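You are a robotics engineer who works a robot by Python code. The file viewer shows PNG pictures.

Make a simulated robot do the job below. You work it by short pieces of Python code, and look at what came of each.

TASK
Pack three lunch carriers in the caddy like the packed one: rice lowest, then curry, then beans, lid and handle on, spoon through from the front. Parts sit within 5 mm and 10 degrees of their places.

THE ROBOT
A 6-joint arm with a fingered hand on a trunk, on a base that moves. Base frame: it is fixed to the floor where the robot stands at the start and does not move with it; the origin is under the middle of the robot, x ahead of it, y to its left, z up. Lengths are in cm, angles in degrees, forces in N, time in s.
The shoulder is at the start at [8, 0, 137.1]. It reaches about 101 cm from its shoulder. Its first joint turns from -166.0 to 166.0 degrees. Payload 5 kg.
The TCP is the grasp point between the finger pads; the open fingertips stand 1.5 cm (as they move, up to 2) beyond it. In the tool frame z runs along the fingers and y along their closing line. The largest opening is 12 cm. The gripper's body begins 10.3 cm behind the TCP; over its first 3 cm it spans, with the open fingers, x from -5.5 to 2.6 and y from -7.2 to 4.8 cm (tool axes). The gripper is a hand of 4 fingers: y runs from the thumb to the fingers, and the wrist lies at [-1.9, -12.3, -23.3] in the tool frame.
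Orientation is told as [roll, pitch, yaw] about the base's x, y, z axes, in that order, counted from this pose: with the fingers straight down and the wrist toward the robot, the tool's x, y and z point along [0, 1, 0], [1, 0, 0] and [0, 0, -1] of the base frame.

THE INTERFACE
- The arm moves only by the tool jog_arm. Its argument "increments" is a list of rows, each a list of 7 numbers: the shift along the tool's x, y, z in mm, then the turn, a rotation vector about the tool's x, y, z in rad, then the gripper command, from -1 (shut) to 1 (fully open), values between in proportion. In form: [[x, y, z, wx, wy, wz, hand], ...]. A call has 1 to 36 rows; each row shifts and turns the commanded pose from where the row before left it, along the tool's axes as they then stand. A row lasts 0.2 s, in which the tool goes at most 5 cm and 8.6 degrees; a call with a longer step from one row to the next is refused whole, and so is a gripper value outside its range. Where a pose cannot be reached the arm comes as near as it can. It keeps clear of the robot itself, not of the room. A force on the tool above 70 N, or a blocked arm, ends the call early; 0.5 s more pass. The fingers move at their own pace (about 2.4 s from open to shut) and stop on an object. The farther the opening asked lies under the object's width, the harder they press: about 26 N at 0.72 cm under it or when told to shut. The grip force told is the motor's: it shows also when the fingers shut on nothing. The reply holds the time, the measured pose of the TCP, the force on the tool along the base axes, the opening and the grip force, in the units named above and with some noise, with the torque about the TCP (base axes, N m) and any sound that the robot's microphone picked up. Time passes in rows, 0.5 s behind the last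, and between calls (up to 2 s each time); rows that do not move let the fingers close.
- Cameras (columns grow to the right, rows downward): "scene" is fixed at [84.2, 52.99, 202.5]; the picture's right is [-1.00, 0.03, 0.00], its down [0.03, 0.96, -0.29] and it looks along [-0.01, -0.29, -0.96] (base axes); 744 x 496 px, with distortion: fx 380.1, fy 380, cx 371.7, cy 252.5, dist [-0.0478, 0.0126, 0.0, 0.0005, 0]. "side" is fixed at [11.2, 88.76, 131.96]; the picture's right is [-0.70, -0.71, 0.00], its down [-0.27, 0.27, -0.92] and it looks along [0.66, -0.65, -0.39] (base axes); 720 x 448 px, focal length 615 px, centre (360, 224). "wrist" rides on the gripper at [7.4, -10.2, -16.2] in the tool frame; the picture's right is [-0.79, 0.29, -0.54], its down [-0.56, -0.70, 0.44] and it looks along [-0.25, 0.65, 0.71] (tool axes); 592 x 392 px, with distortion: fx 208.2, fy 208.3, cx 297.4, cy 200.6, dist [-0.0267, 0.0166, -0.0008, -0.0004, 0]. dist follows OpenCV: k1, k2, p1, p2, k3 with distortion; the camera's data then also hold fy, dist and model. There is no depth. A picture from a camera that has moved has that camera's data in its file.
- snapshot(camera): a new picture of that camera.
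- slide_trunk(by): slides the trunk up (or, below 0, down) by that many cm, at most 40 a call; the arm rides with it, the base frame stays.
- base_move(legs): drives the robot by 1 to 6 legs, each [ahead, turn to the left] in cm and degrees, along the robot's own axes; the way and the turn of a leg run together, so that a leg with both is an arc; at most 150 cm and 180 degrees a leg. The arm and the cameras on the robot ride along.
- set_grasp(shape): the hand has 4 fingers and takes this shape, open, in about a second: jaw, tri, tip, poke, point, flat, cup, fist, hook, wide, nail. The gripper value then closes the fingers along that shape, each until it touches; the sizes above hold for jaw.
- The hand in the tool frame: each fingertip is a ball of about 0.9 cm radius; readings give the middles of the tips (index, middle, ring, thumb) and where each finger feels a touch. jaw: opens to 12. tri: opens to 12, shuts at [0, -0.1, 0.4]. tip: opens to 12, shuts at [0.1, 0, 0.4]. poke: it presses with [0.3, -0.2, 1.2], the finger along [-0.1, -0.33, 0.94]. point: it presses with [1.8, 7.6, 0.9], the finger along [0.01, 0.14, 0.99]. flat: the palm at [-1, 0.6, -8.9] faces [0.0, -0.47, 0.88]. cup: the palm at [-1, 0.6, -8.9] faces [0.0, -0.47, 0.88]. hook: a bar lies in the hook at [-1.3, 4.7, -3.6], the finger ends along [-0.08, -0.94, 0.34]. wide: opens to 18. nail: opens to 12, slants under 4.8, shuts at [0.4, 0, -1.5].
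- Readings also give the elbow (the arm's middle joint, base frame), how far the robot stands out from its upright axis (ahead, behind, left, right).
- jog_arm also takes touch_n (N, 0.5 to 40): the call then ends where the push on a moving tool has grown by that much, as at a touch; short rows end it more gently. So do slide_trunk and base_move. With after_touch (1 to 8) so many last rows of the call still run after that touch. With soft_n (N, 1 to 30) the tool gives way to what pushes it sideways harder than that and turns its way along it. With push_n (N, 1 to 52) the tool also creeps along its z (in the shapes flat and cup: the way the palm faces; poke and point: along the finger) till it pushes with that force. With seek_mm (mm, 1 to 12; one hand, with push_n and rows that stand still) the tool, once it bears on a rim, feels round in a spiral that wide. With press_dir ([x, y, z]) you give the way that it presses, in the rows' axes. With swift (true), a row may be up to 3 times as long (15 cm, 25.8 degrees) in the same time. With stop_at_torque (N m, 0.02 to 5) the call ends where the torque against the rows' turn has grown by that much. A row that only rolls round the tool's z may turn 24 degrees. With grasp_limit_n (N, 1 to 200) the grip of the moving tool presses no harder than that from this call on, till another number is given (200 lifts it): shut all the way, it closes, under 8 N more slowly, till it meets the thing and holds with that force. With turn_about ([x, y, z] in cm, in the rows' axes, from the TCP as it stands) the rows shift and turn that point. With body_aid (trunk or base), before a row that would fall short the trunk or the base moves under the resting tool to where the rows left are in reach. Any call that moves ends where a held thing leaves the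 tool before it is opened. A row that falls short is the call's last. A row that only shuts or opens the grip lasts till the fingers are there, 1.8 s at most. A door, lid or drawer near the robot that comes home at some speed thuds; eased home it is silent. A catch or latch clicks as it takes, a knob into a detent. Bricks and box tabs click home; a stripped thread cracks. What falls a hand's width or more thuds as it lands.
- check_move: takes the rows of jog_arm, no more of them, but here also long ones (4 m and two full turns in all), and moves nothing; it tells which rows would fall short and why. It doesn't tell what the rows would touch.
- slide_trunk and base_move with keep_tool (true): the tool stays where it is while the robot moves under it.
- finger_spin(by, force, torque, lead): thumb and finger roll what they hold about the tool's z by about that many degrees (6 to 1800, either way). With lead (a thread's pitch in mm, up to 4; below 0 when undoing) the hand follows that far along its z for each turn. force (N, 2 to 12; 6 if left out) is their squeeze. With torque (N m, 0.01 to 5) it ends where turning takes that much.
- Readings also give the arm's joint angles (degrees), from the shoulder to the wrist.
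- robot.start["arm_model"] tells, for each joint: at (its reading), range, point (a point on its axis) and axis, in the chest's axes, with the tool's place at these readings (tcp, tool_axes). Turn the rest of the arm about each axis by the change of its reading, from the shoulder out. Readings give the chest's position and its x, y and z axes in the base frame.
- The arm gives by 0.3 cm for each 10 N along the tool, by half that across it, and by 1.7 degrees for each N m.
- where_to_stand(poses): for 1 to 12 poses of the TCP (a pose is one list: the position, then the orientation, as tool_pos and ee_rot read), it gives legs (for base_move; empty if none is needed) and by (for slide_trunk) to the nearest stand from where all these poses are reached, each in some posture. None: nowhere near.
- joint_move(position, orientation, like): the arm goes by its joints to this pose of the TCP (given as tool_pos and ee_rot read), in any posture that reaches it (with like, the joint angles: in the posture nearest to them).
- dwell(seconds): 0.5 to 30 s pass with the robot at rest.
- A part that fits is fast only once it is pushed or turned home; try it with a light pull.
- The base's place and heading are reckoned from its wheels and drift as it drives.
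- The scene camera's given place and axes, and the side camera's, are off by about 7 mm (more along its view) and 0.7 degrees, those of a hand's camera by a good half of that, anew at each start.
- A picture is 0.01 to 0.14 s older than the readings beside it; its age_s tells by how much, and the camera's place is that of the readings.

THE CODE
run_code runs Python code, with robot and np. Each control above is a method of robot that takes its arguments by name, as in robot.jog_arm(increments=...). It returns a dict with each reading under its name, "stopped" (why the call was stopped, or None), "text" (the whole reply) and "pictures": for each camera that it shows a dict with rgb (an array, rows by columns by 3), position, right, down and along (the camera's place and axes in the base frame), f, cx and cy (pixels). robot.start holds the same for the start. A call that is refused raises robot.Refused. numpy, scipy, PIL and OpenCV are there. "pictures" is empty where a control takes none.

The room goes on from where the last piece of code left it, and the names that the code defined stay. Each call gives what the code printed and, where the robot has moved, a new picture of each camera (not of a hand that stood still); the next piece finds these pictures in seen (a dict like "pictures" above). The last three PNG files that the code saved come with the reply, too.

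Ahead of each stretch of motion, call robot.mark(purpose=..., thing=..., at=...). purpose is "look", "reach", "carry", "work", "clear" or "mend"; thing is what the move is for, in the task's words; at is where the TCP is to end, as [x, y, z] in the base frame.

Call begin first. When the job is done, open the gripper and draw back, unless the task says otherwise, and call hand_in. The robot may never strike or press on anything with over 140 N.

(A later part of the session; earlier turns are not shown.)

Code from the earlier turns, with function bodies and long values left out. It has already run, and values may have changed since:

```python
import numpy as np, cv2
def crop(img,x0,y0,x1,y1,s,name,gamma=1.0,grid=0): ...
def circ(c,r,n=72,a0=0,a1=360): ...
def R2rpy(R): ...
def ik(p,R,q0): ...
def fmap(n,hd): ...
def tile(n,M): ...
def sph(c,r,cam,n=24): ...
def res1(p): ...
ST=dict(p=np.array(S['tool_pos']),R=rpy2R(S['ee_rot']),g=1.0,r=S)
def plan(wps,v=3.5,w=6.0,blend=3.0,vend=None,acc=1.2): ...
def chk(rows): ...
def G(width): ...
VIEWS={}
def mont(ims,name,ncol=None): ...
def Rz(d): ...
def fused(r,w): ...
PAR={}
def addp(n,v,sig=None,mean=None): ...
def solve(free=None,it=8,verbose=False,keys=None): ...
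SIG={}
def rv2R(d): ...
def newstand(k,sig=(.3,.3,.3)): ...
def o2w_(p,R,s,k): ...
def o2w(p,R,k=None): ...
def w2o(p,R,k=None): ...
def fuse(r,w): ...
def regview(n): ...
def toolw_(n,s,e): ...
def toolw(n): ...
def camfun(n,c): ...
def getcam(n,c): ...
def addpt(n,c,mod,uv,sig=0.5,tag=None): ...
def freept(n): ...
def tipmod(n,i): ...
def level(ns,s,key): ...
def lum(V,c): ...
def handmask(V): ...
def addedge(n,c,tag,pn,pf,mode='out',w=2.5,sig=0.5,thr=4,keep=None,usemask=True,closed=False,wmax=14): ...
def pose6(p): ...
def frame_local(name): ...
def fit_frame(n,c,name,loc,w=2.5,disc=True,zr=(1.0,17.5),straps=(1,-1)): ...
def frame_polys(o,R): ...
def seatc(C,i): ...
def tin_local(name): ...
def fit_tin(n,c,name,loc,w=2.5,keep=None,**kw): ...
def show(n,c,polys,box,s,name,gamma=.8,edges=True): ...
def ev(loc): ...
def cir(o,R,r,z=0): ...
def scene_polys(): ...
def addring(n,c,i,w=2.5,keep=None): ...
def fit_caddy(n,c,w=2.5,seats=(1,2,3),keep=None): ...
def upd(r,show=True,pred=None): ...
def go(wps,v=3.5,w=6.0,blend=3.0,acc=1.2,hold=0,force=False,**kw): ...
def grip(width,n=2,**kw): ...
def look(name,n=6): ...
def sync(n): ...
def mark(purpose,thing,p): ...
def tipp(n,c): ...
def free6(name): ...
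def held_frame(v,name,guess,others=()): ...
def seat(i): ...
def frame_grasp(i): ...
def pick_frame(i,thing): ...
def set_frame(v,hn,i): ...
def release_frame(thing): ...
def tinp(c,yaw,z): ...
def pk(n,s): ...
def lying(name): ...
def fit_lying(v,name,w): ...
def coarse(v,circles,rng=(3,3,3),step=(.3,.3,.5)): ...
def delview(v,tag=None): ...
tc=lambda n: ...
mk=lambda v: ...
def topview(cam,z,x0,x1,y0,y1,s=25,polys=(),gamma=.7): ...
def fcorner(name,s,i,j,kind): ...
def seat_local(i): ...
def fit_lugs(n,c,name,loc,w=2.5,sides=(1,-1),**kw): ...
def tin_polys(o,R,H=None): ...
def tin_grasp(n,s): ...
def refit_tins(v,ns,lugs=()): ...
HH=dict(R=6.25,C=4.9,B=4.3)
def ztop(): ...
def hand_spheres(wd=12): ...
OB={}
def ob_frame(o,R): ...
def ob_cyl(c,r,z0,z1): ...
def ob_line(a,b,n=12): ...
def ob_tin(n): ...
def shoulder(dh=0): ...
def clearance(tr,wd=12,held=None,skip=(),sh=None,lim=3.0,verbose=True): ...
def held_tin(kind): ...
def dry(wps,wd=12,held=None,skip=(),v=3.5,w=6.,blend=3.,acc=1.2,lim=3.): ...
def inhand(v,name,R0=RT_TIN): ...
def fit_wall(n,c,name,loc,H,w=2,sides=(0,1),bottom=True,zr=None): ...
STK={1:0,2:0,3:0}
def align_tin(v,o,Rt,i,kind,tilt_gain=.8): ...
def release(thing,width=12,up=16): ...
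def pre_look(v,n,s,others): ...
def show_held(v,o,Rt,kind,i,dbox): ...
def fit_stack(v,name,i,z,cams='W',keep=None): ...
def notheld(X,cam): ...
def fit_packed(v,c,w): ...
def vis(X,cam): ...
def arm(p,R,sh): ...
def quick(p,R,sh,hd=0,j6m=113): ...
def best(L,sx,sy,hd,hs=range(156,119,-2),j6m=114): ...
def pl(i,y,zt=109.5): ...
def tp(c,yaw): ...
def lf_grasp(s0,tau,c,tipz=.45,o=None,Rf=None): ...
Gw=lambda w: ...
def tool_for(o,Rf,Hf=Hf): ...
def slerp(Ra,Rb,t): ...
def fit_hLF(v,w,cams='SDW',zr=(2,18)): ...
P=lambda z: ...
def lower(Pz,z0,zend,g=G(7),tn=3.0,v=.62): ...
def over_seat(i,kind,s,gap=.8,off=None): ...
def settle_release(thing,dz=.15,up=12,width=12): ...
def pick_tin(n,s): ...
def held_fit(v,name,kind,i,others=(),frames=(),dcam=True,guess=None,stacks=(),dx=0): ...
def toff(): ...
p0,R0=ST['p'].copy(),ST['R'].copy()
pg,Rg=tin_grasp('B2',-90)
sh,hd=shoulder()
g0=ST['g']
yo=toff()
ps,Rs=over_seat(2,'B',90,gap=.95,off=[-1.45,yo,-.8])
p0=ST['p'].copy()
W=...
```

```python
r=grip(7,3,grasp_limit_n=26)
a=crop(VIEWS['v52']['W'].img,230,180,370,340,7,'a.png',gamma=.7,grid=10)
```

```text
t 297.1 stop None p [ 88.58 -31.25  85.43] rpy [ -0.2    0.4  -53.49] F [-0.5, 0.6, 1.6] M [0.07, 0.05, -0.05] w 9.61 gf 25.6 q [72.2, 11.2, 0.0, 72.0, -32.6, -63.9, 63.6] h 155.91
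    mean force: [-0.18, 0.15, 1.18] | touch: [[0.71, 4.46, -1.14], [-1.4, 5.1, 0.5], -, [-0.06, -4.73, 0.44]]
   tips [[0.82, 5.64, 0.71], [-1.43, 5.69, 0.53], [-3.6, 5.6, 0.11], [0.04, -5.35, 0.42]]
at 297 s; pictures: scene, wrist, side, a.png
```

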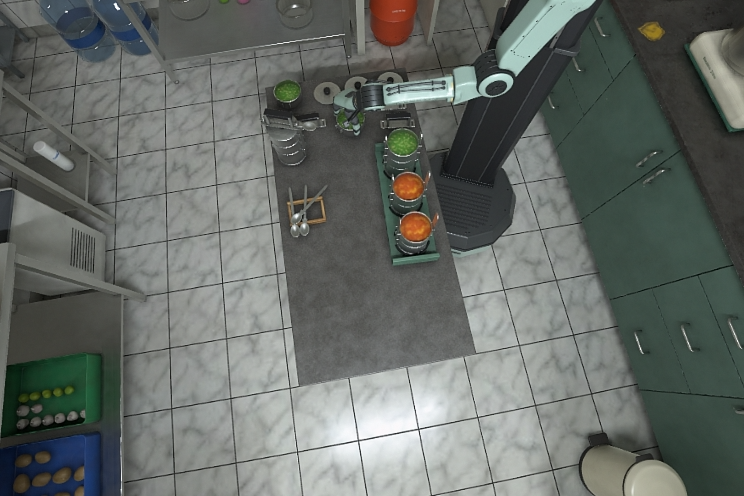

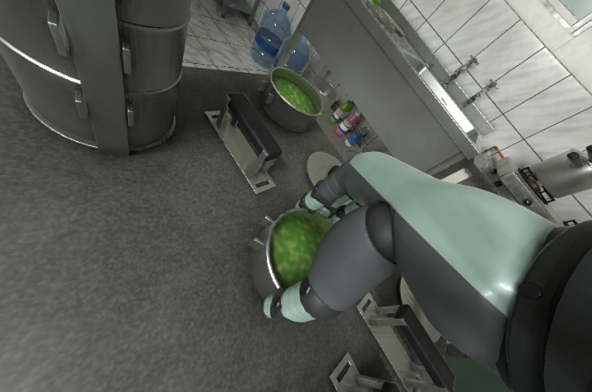

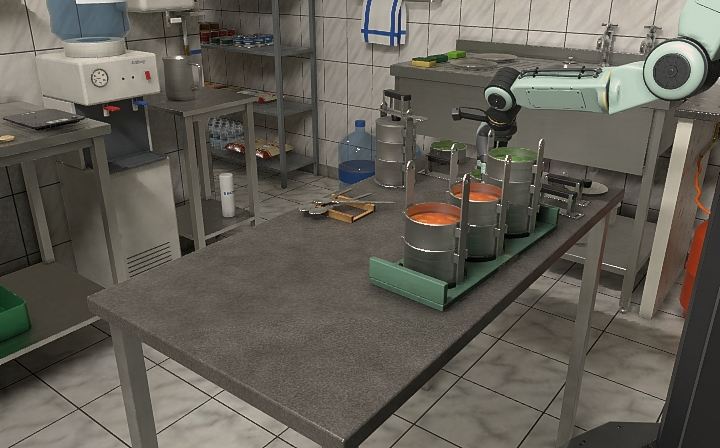

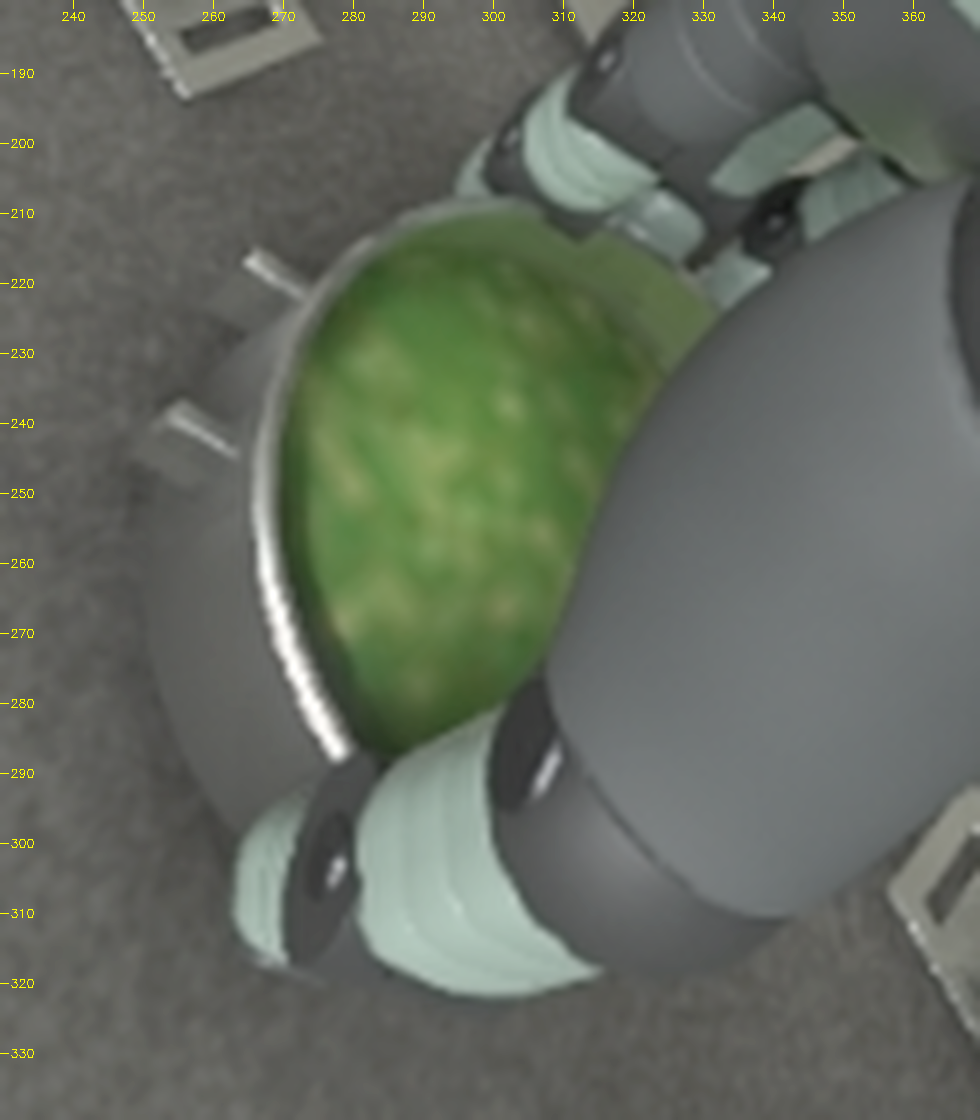

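```python
mark('carry','beans tin',np.r_[ps[:2],97.7])
p0=ST['p'].copy(); r=go([(p0+[0,0,4],None,None)],v=1.2,acc=.4,hold=1); print(r['fingertips'])
look('v53')
addp('hB2',np.r_[-1.45,.15,-.8,0,0,0],[.4,.4,.15,3,3,3]); loc=inhand('v53','hB2')
for w in (3.5,2,1.3):
    fit_tin('v53','W','hB2',loc,w); fit_lugs('v53','W','hB2',loc,w+.5,sides=(1,)); fit_wall('v53','W','hB2',loc,HH['B'],w); solve(['hB2'],it=3)
print(PAR['hB2'],SIG['hB2']); o,Rt=ev(loc)
show('v53','W',tin_polys(o,Rt,HH['B']),(230,180,370,340),7,'a.png',gamma=.7);
```

```text
t 298.8 stop None p [ 88.65 -31.31  89.4 ] rpy [ -0.15   0.34 -53.45] F [0.0, -0.1, -1.6] M [0.01, -0.02, 0.01] w 9.61 gf 26.1 q [72.3, 10.1, 0.0, 80.2, -31.1, -69.7, 59.4] h 155.91
    touch: [[0.73, 4.53, -1.05], [-1.34, 5.06, 0.48], -, [-0.23, -4.71, 0.41]]
[[0.82, 5.64, 0.71], [-1.43, 5.79, 0.47], [-3.6, 5.6, 0.11], [0.04, -5.35, 0.42]]
[-1.58  0.05 -0.81 -0.55  0.83 -2.76] [0.03 0.07 0.13 0.74 0.57 0.48]
at 299 s; pictures: scene, wrist, side, a.png
```

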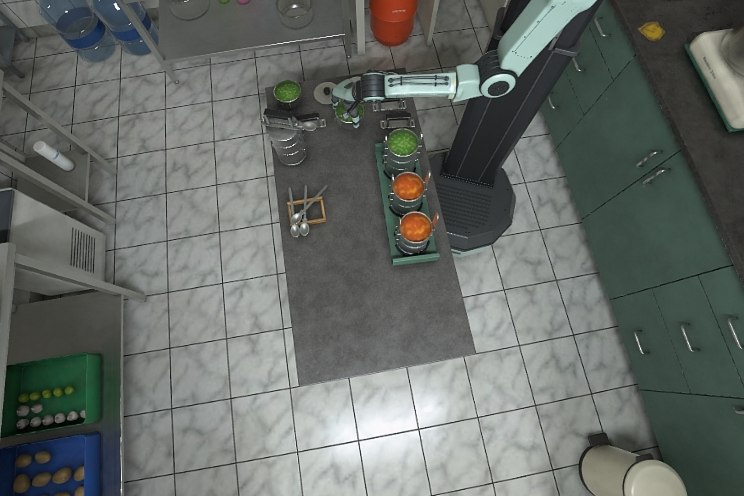

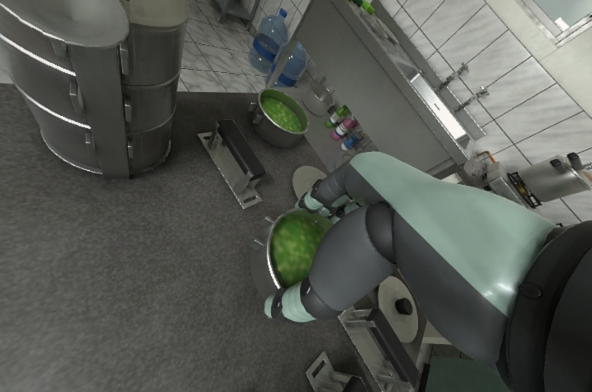

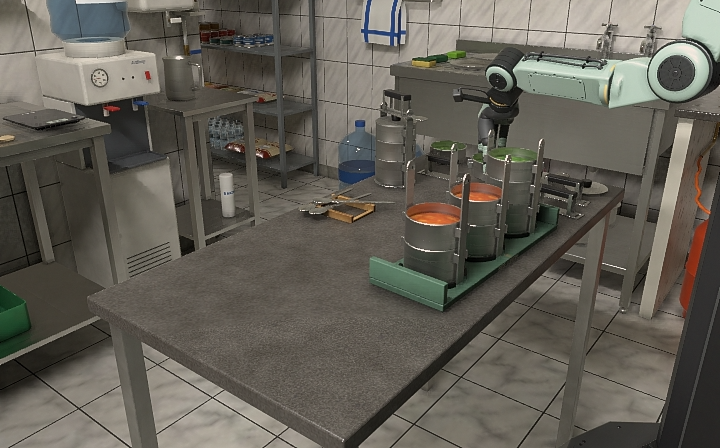

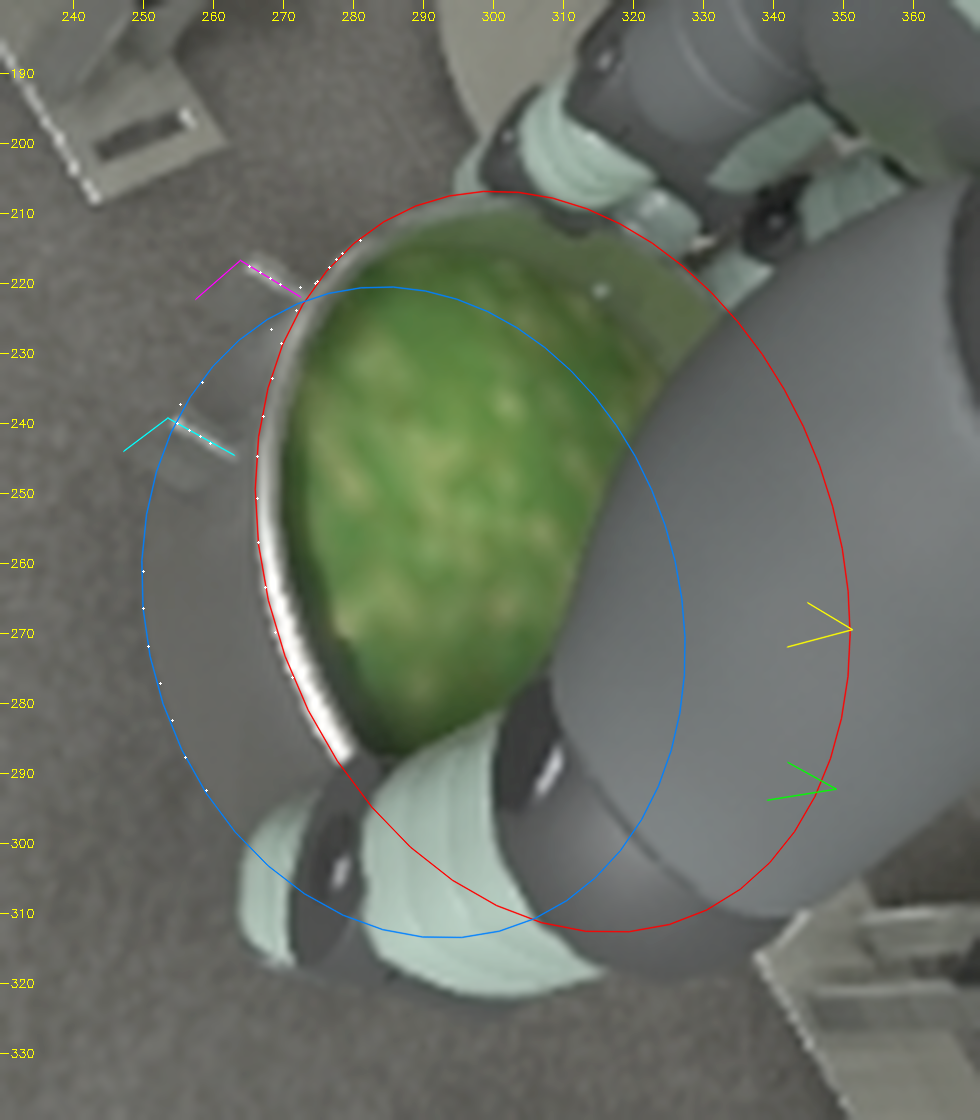

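```python
ps,Rs=over_seat(2,'B',87.5,gap=.95,off=[-1.55,.08,-.8]); p0=ST['p'].copy(); print(ps)
W=[(p0+[-1,4,11],-35,None),([85,-14,108.5],15,None),([77,-3,109.5],65,None),(ps+[0,0,1.5],Rs,None),(ps,Rs,None)]
tr=dry(W,10,held_tin('B'),v=3,w=7,acc=.5,blend=2.5)
r=go(W,v=3,w=7,acc=.5,hold=2,blend=2.5)
look('v54'); g0=PAR['hB2'].copy(); delview('v53','hB2')
o,Rt=held_fit('v54','hB2','B',2,(),(),guess=g0,stacks=('sC2','sC3'))
show_held('v54',o,Rt,'B',2,(425,80,535,185))
```

```text
[ 68.4   -0.18 107.31]
rows 30 j6 max 108 (row 27) reach max 62.1 al min 9 | {('held', 'G2'): (1.1, 29)}
   every row is in reach
t 305.4 stop None p [ 68.32  -0.13 107.2 ] rpy [-0.11  0.17 90.95] F [-0.3, 0.6, -1.7] M [-0.03, 0.05, 0.03] w 9.61 gf 26.3 q [55.9, 3.4, 0.0, 119.2, 36.9, -107.0, -58.2] h 155.91
    mean force: [-0.06, -0.09, -2.1] | touch: [[0.65, 4.53, -1.07], [-1.25, 5.05, 0.51], -, [-0.08, -4.64, 0.48]]
in hand [-1.64  0.04 -0.76 -0.68  1.65 -0.92] [0.02 0.03 0.06 0.39 0.34 0.41] n [-0.    0.03 -0.08 -0.12  0.03 -0.03] st4 [ 0.9  -0.13  1.61]
rim [ 69.88   0.04 107.79] tilt/yaw [  -0.25   -1.45 -178.01] bottom [ 69.77   0.05 103.29] frame [69.95 -0.09  3.38]
at 305 s; pictures: scene, wrist, side, a.png, b.png
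```

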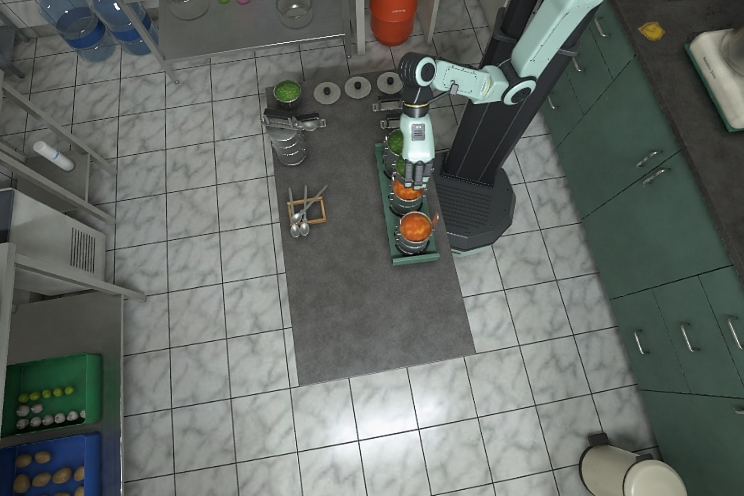

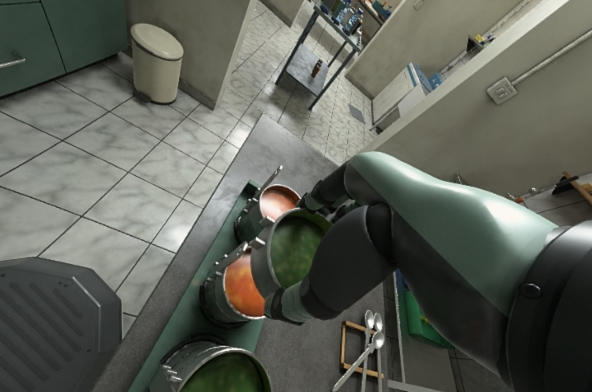

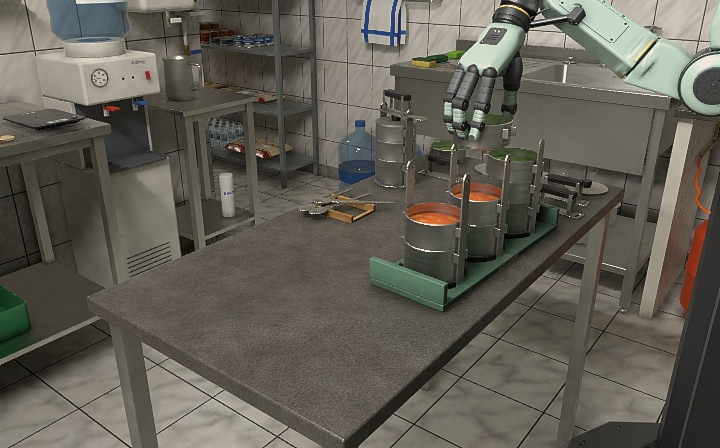

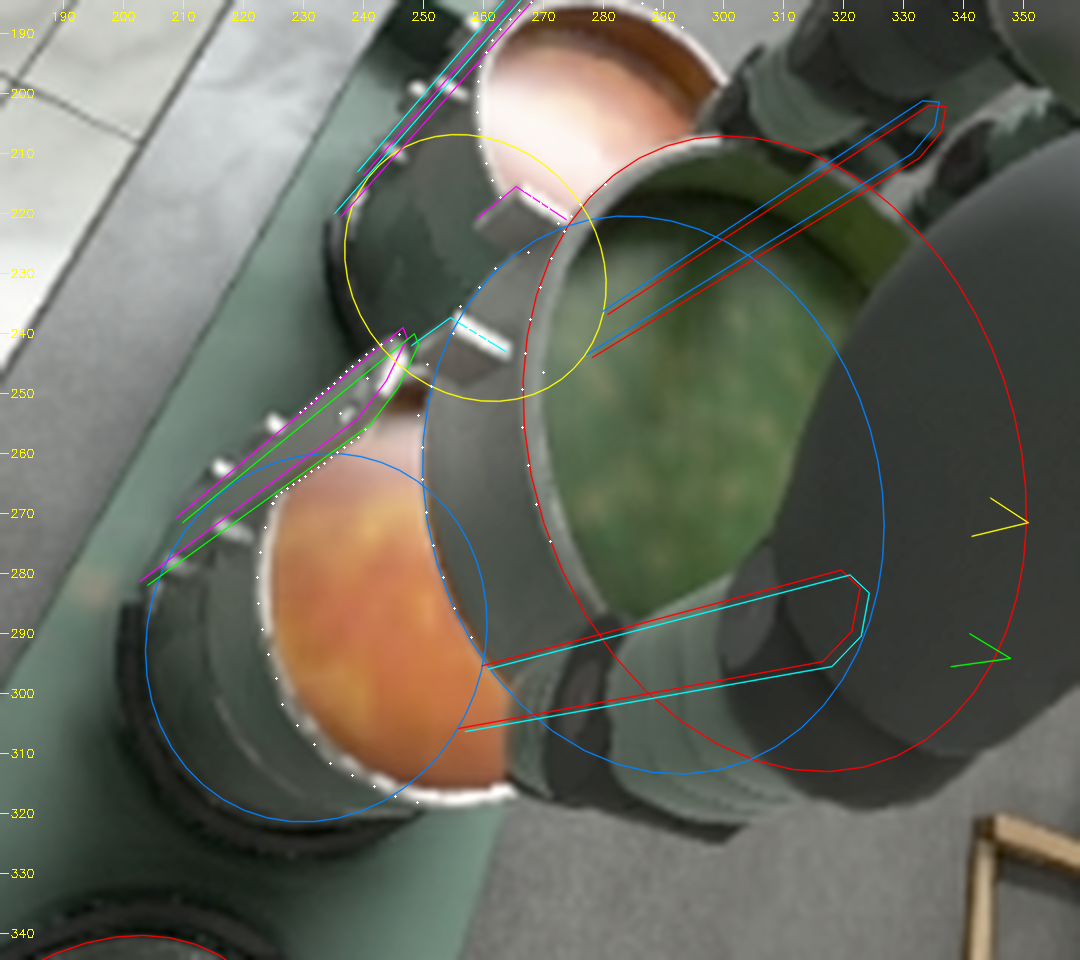

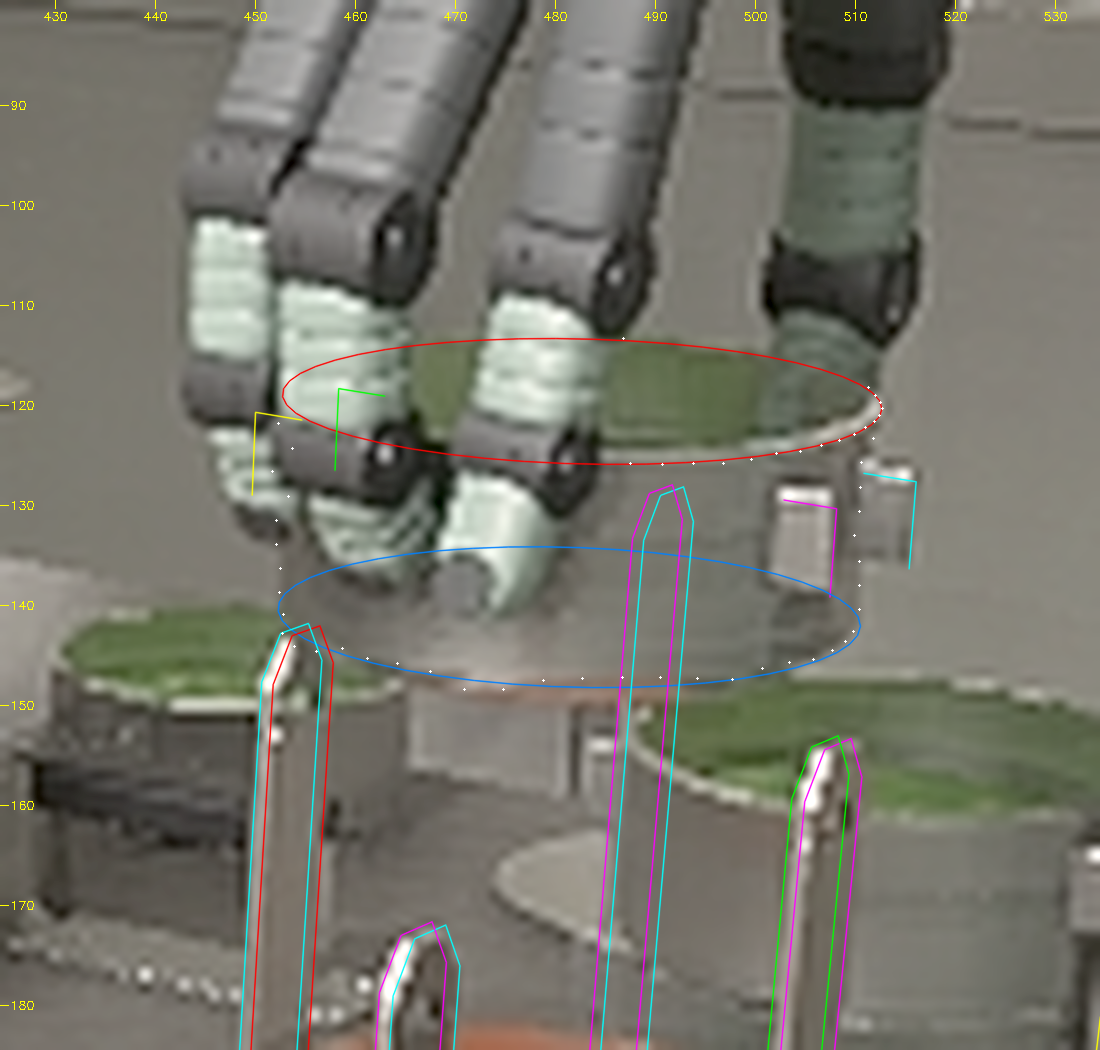

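```python
Pz=align_tin('v54',o,Rz(.7)@Rt,2,'B',.8)
print(Pz(o[2])[0]-ST['p'],R2rpy(Pz(0)[1]))
z=lower(Pz,o[2],97.75)
print(ST['r']['fingertips'])
```

```text
[ 0.1  -0.15 -0.03] [-1.36  0.61 91.74]
t 310.0 stop stopped in row 17: the force on the tool changed by as much as was asked; the commanded pose now lies on the row's line, as far along as the tool got p [68.37 -0.3  97.78] rpy [-1.6   0.51 91.55] F [-0.8, -0.4, -1.4] M [0.0, 0.0, -0.02] w 9.6 gf 25.7 q [55.8, -1.2, 0.0, 108.0, 34.6, -93.5, -68.8] h 155.91
    touch: [[0.66, 4.47, -1.0], [-1.33, 5.07, 0.49], -, [-0.01, -4.72, 0.42]] | stopped in row 17: the force on the tool changed by as much as was asked; the commanded pose now lies on the row's line, as far along as the tool got
rim z 98.58217211376731
[[0.82, 5.64, 0.71], [-1.43, 5.79, 0.47], [-3.6, 5.6, 0.11], [0.09, -5.29, 0.45]]
at 310 s; pictures: scene, wrist, side
```

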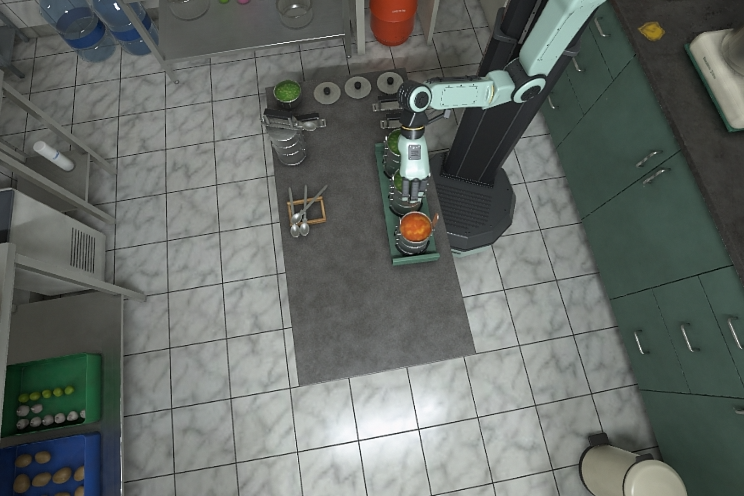

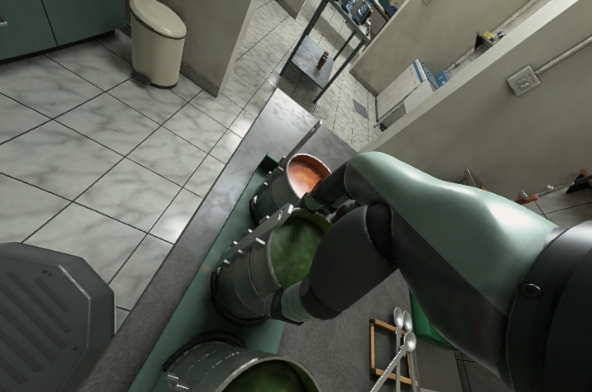

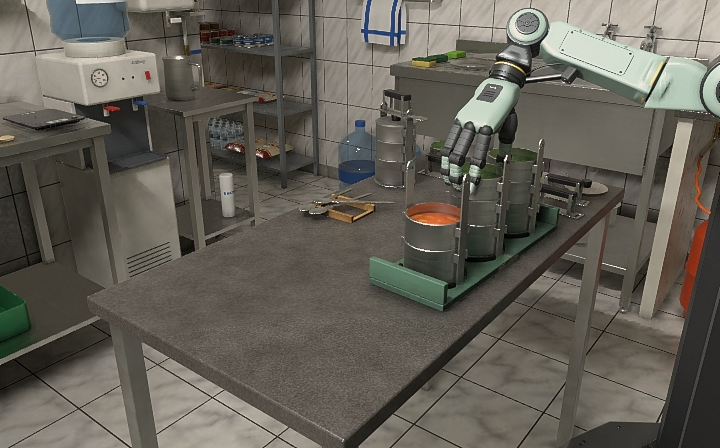

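```python
free=settle_release('beans tin',.1,10,11.7)
look('v55'); STK[2]=15.4
fit_stack('v55','sB2',2,98.5,'W',vis); OB['S2']=ob_cyl(PAR['G2'],5.1,83.5,98.5)
# lug angle of B3 from the three near views
for v in ('v51','v52','v53'):
    for w in (3,1.8):
        fit_tin(v,'W','B3',tin_local('B3'),w); fit_lugs(v,'W','B3',tin_local('B3'),w); solve(['B3'],it=3)
print(PAR['B3'],SIG['B3'])
show('v52','W',tin_polys(*ev(tin_local('B3'))),(245,55,345,145),10,'a.png',gamma=.7)
p0,R0=ST['p'].copy(),ST['R'].copy(); pg,Rg=tin_grasp('B3',-90); sh,hd=shoulder(); print(pg,R2rpy(Rg))
for h in (140,138,136): print(h,quick(pg,Rg,sh*[1,1,0]+[0,0,h-.2],hd))
g0=ST['g']; dh=-19
W=[(p0+[0,0,4],R0,g0),(p0+[0,0,9.5],R0,1),([80,-15,108.5],50,1),([93,-37,109],12,1),(pg+[0,0,4.5-dh],Rg,1)]
tr=dry(W,12,v=4.2,w=8,blend=3)
for d in (-5,-10,-15,-19): clearance([(pg+[0,0,4.5-dh+d],Rg)],12,None,('B3',),sh=sh+[0,0,d],lim=5)
clearance([(pg+[0,0,z],Rg) for z in (4.5,2,0)],12,None,('B3',),sh=sh+[0,0,dh],lim=5);
```

```text
t 310.7 stop None p [68.41 -0.29 97.77] rpy [-1.59  0.52 91.54] F [-0.9, 0.1, -0.3] M [-0.06, 0.03, 0.01] w 9.6 gf 25.7 q [55.8, -1.1, 0.0, 107.9, 34.6, -93.5, -68.8] h 155.91
    mean force: [0.18, 0.61, 0.06] | touch: [[0.71, 4.5, -1.05], [-1.3, 5.13, 0.54], -, [-0.16, -4.72, 0.37]]
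t 312.3 stop None p [68.41 -0.28 97.7 ] rpy [-1.6   0.46 91.55] F [-0.3, -0.6, -1.0] M [0.04, 0.02, 0.05] w 11.33 gf 0.0 q [55.9, -1.2, 0.0, 107.8, 34.7, -93.3, -69.0] h 155.91
    mean force: [0.02, -0.14, 0.37]
   tips [[0.79, 6.79, 0.36], [-1.35, 6.71, 0.47], [-3.59, 6.83, 0.15], [-0.01, -6.83, 0.41]]
   free True
sB2 [70.05 -0.19 98.51] [0.07 0.12 0.22] frame [69.95 -0.09  3.38]
[110.49 -44.77  83.59] [0.02 0.02 0.65]
[110.34 -43.39  85.33] [ 0.    0.   -6.41]
140 (np.float64(48.94636583179191), np.float64(53.49610722424017), np.float64(73.3477018835994), np.float64(115.47040082069725))
138 (np.float64(53.236953972224875), np.float64(52.51355781856155), np.float64(72.52037426105545), np.float64(112.91024333558681))
136 (np.float64(57.01330314658183), np.float64(52.03326490344433), np.float64(71.7392779049367), np.float64(110.6390786595058))
rows 22 j6 max 106 (row 3) reach max 70.5 al min 4 | {('tip', 'S1'): (1.1, 0), ('thumb', 'S1'): (2.0, 0), ('tip', 'S3'): (2.9, 0), ('tip', 'S2'): (0.9, 0), ('fing', 'S2'): (1.1, 0), ('thumb', 'S2'): (1.3, 0)}
   every row is in reach
rows 1 j6 max 63 (row 0) reach max 70.5 al min 52 | {}
rows 1 j6 max 63 (row 0) reach max 70.5 al min 52 | {}
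rows 1 j6 max 63 (row 0) reach max 70.5 al min 52 | {}
rows 1 j6 max 63 (row 0) reach max 70.5 al min 52 | {}
rows 3 j6 max 63 (row 0) reach max 72.2 al min 52 | {('tip', 'table'): (2.0, 2), ('fing', 'table'): (3.7, 2), ('thumb', 'table'): (4.2, 2)}
at 312 s; pictures: scene, wrist, side, a.png
```

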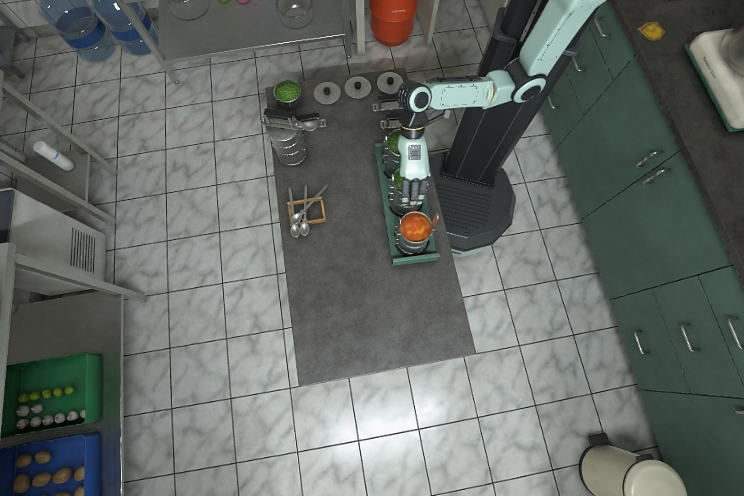

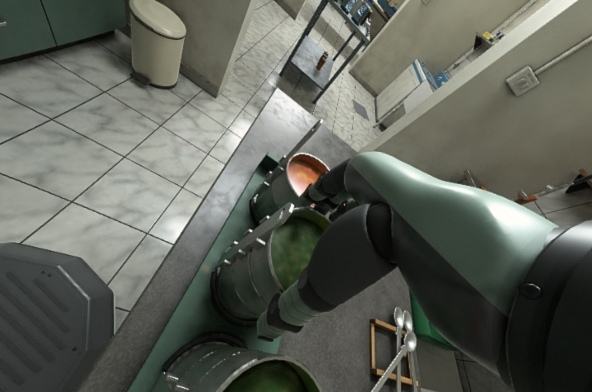

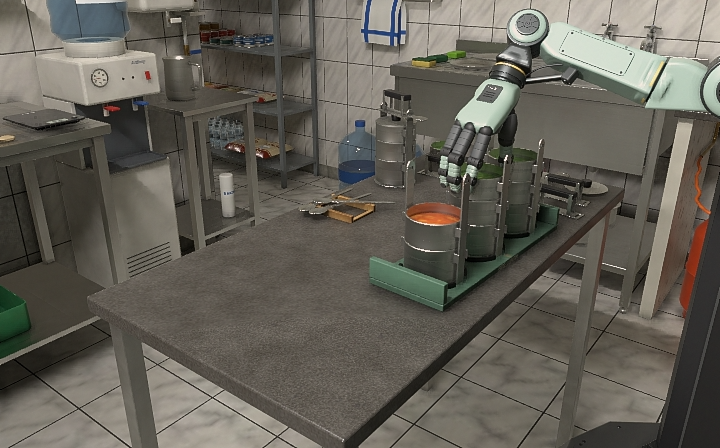

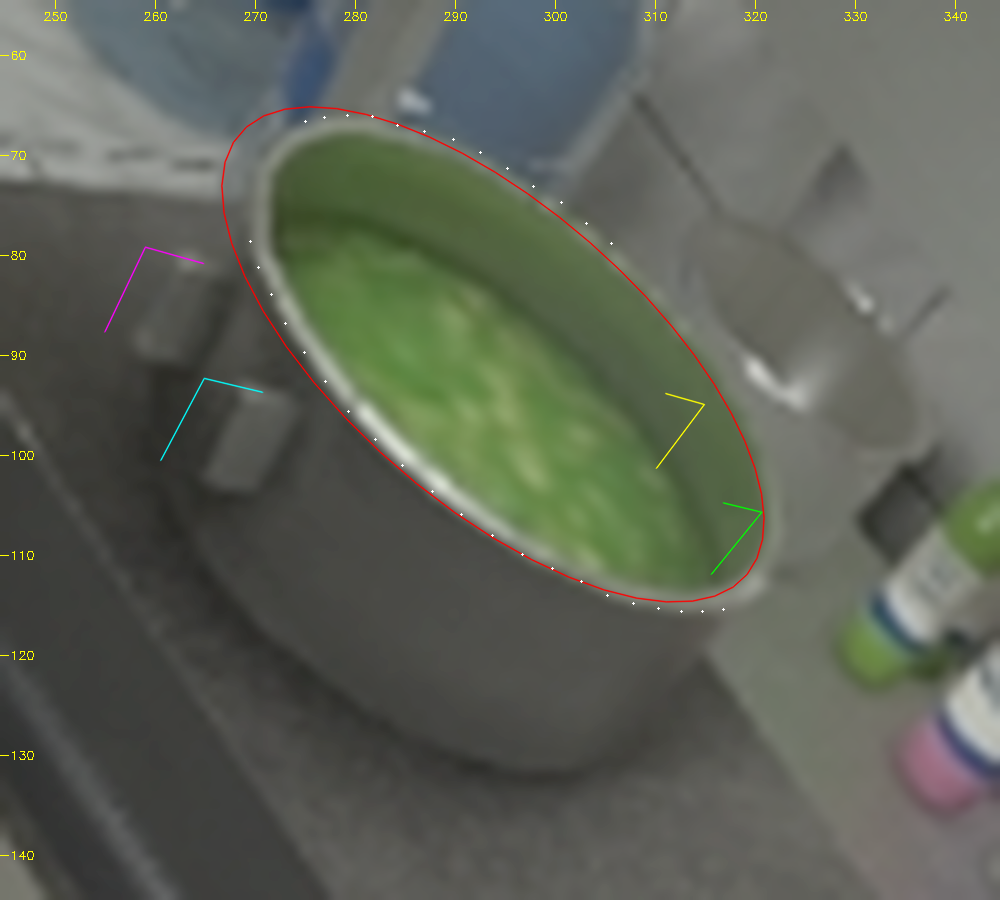

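```python
for v in ('v52','v53'): delview(v,'B3')
solve(['B3'],it=3); pg,Rg=tin_grasp('B3',-90); pg=pg+[-.2,-.2,0]; dh=-18.5
W=[(p0+[0,0,4],R0,g0),(p0+[0,0,9.5],R0,1),([80,-15,108.5],50,1),([93,-37,109],12,1),(pg+[0,0,4.8-dh],Rg,1)]
mark('reach','beans tin',pg)
r=go(W,v=4.2,w=8,blend=3)
pp=ST['p'].copy(); r=robot.slide_trunk(by=dh); upd(r,pred=(pp+[0,0,dh],ST['R']))
look('v56'); v='v56'
for w in (6,3,1.5):
    fit_tin(v,'W','B3',tin_local('B3'),w)
    if w<5: fit_lugs(v,'W','B3',tin_local('B3'),w+1)
    solve(['n_'+v,'st4','B3'],it=3)
sync(v); print(PAR['B3'],'n',PAR['n_'+v],'st',PAR['st4'],'at',ST['p'],'goal',tin_grasp('B3',-90)[0])
show(v,'W',tin_polys(*ev(tin_local('B3')))+tipp(v,'W'),(180,150,400,360),5,'a.png')
for n in ('sB2',):
    for w in (2.5,1.3):
        for c in 'SD': fit_tin(v,c,n,([n],lambda a:(a,np.eye(3))),w)
        solve([n],it=3)
    print(n,PAR[n])
show(v,'D',[circ(PAR[n],5.08,49,0,367.5) for n in ('sB2','sC3','sB1')],(380,110,570,300),6,'b.png',gamma=.7);
```

```text
t 317.2 stop None p [110.16 -43.64 108.55] rpy [ 0.03  0.12 -6.6 ] F [0.0, 1.0, 0.0] M [-0.03, -0.02, 0.01] w 11.74 gf 0.1 q [91.4, 46.3, 0.0, 52.3, 8.1, -62.7, -13.4] h 155.91
t 320.0 stop None p [110.21 -43.63  90.07] rpy [ 0.05  0.11 -6.58] F [0.9, 0.1, -0.2] M [-0.01, 0.01, 0.01] w 11.74 gf 0.1 q [91.3, 46.4, 0.0, 52.1, 8.1, -62.4, -13.4] h 137.55
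[110.51 -44.78  84.38] n [ 0.01  0.31 -0.07  0.03 -0.   -0.01] st [ 0.9  -0.13  1.61] at [110.28 -43.31  90.01] goal [110.34 -43.4   85.33]
sB2 [70.07 -0.15 98.46]
at 320 s; pictures: scene, wrist, side, a.png, b.png
```

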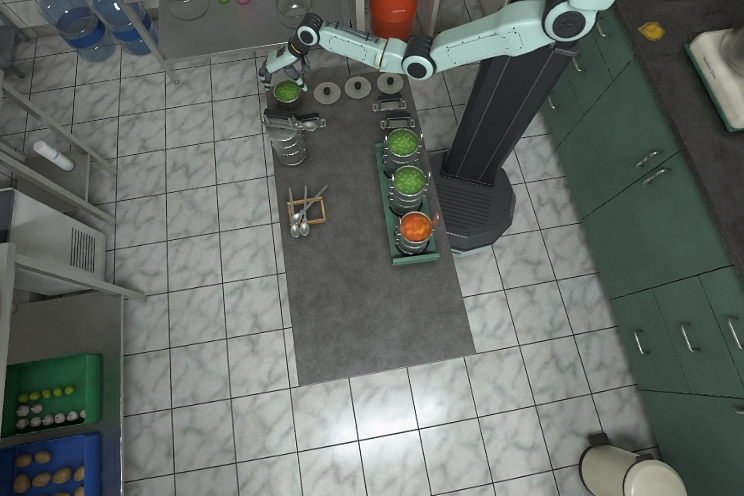

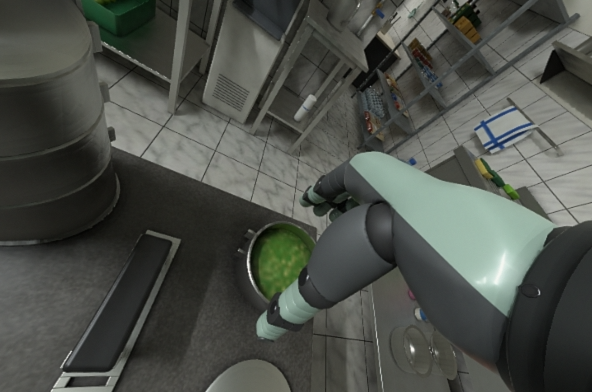

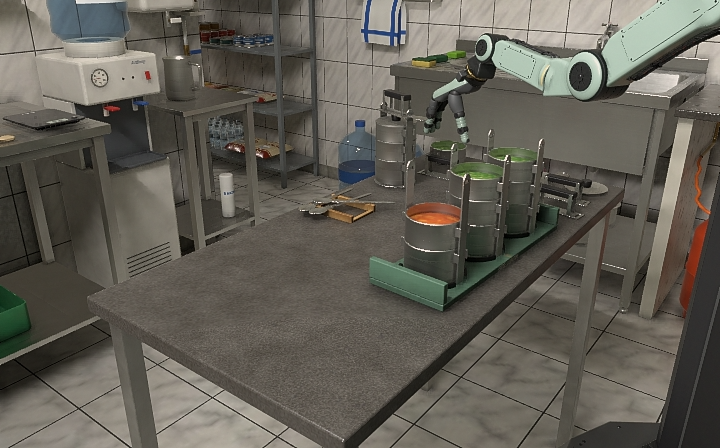

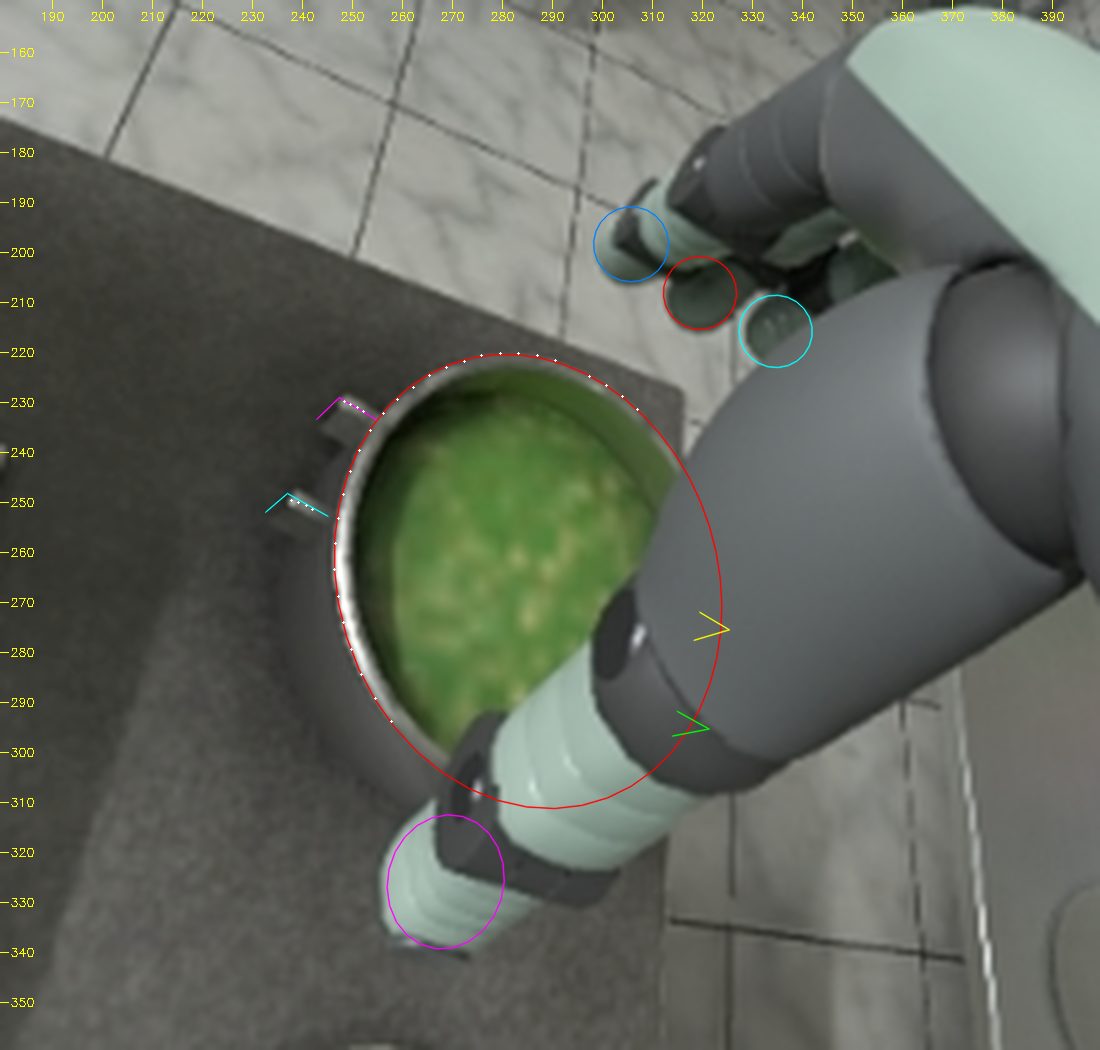

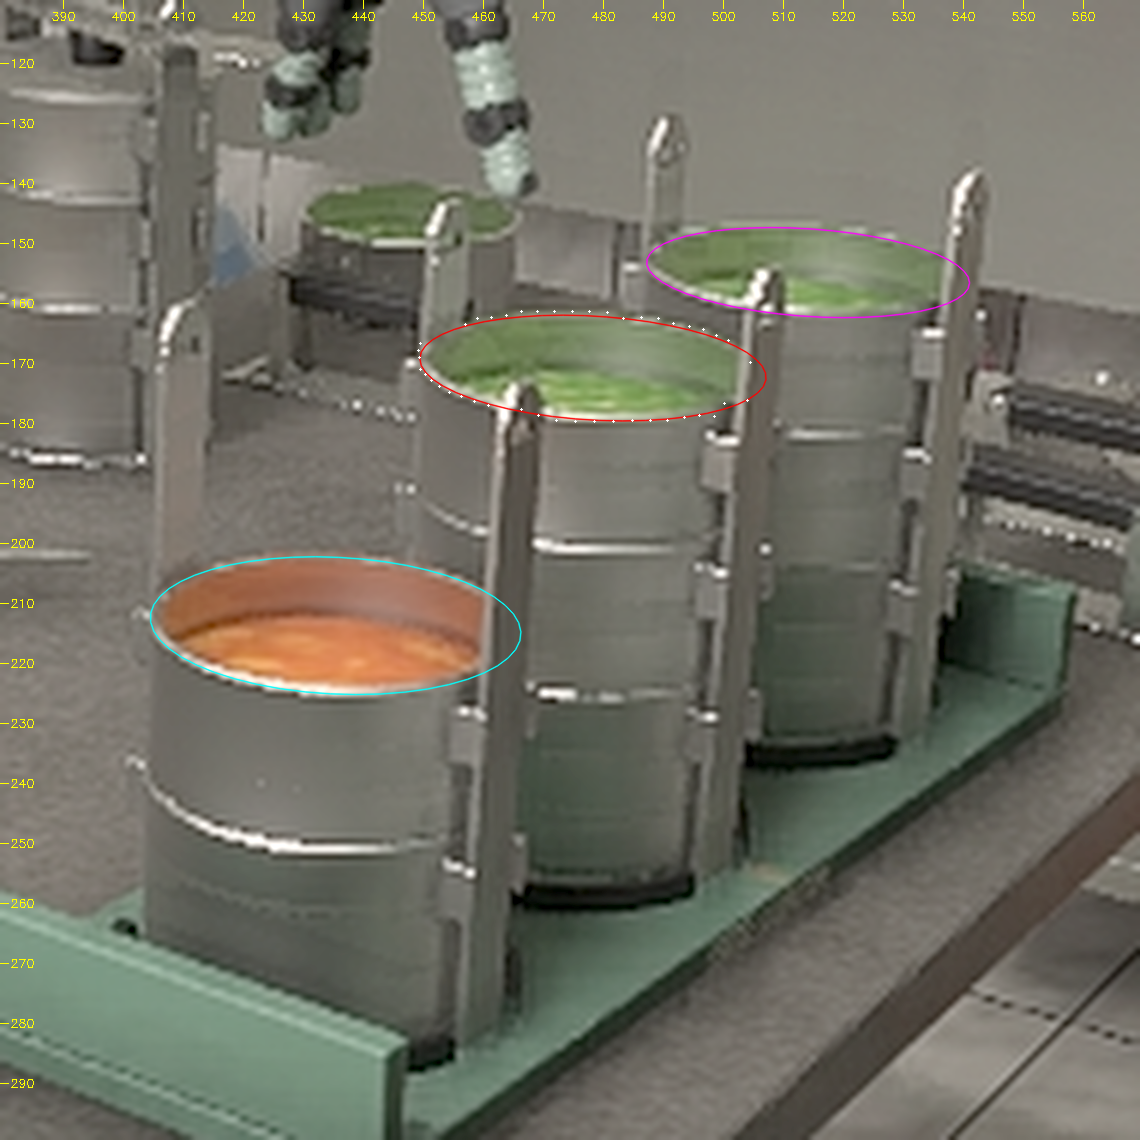

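```python
pick_tin('B3',-90)
yo=toff(); print(yo)
ps,Rs=over_seat(3,'B',90,gap=.95,off=[-1.5,yo,-.8])
mark('carry','beans tin',np.r_[ps[:2],97.7])
pp=ST['p'].copy(); r=robot.slide_trunk(by=18.3); upd(r,pred=(pp+[0,0,18.3],ST['R'])); p0=ST['p'].copy(); print(r['fingertips'])
W=[([95,-39,108],12,None),([84,-18,109.5],45,None),([76,4,109.7],80,None),(ps+[0,0,1.7],Rs,None),(ps,Rs,None)]
tr=dry(W,10,held_tin('B'),v=3.3,w=7,acc=.5,blend=3)
```

```text
t 322.3 stop None p [110.25 -43.49  85.27] rpy [ 0.04  0.15 -5.62] F [-0.5, -0.3, -0.4] M [0.0, -0.01, 0.03] w 11.74 gf 0.1 q [91.5, 47.0, 0.0, 42.8, 9.7, -54.3, -16.2] h 137.54
t 324.2 stop None p [110.24 -43.55  85.25] rpy [ 0.07  0.18 -5.62] F [-1.0, 0.3, 0.4] M [-0.03, -0.07, 0.02] w 9.81 gf 15.5 q [91.5, 47.1, 0.0, 42.7, 9.8, -54.1, -16.3] h 137.54
    mean force: [0.06, 0.43, 0.18] | touch: [[0.51, 4.47, 0.49], [-1.63, 4.94, 0.46], [-3.44, 4.55, -0.03], [-0.12, -4.92, 0.12]]
   tips [[0.77, 5.04, 0.53], [-1.43, 5.63, 0.49], [-3.64, 5.21, 0.05], [-0.04, -5.59, 0.53]]
t 325.3 stop None p [110.23 -43.58  85.23] rpy [ 0.09  0.19 -5.61] F [0.4, 0.6, -0.5] M [-0.02, -0.04, -0.01] w 9.66 gf 23.7 q [91.5, 47.0, 0.0, 42.7, 9.8, -54.1, -16.3] h 137.54
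    mean force: [0.05, 0.17, 0.12] | touch: [[0.5, 4.4, 0.54], [-1.61, 4.92, 0.53], [-3.41, 4.5, 0.11], [-0.08, -4.69, 0.4]]
   tips [[0.8, 5.06, 0.5], [-1.4, 5.68, 0.52], [-3.56, 5.19, 0.07], [0.11, -5.51, 0.52]]
0.03499999999999977
t 328.2 stop None p [110.21 -43.61 103.46] rpy [ 0.1   0.25 -5.6 ] F [1.0, 0.3, -1.6] M [0.0, -0.02, 0.02] w 9.47 gf 25.6 q [91.5, 47.1, 0.0, 43.1, 9.7, -54.7, -16.2] h 155.5
    touch: [[0.61, 4.42, 0.65], [-1.59, 4.92, 0.46], [-3.46, 4.51, -0.04], [-0.09, -4.79, 0.33]]
[[0.8, 4.9, 0.48], [-1.4, 5.68, 0.52], [-3.62, 5.18, 0.01], [0.0, -5.54, 0.51]]
rows 32 j6 max 102 (row 22) reach max 72.1 al min 16 | {('held', 'G3'): (1.1, 31)}
   every row is in reach
at 328 s; pictures: scene, wrist, side
```

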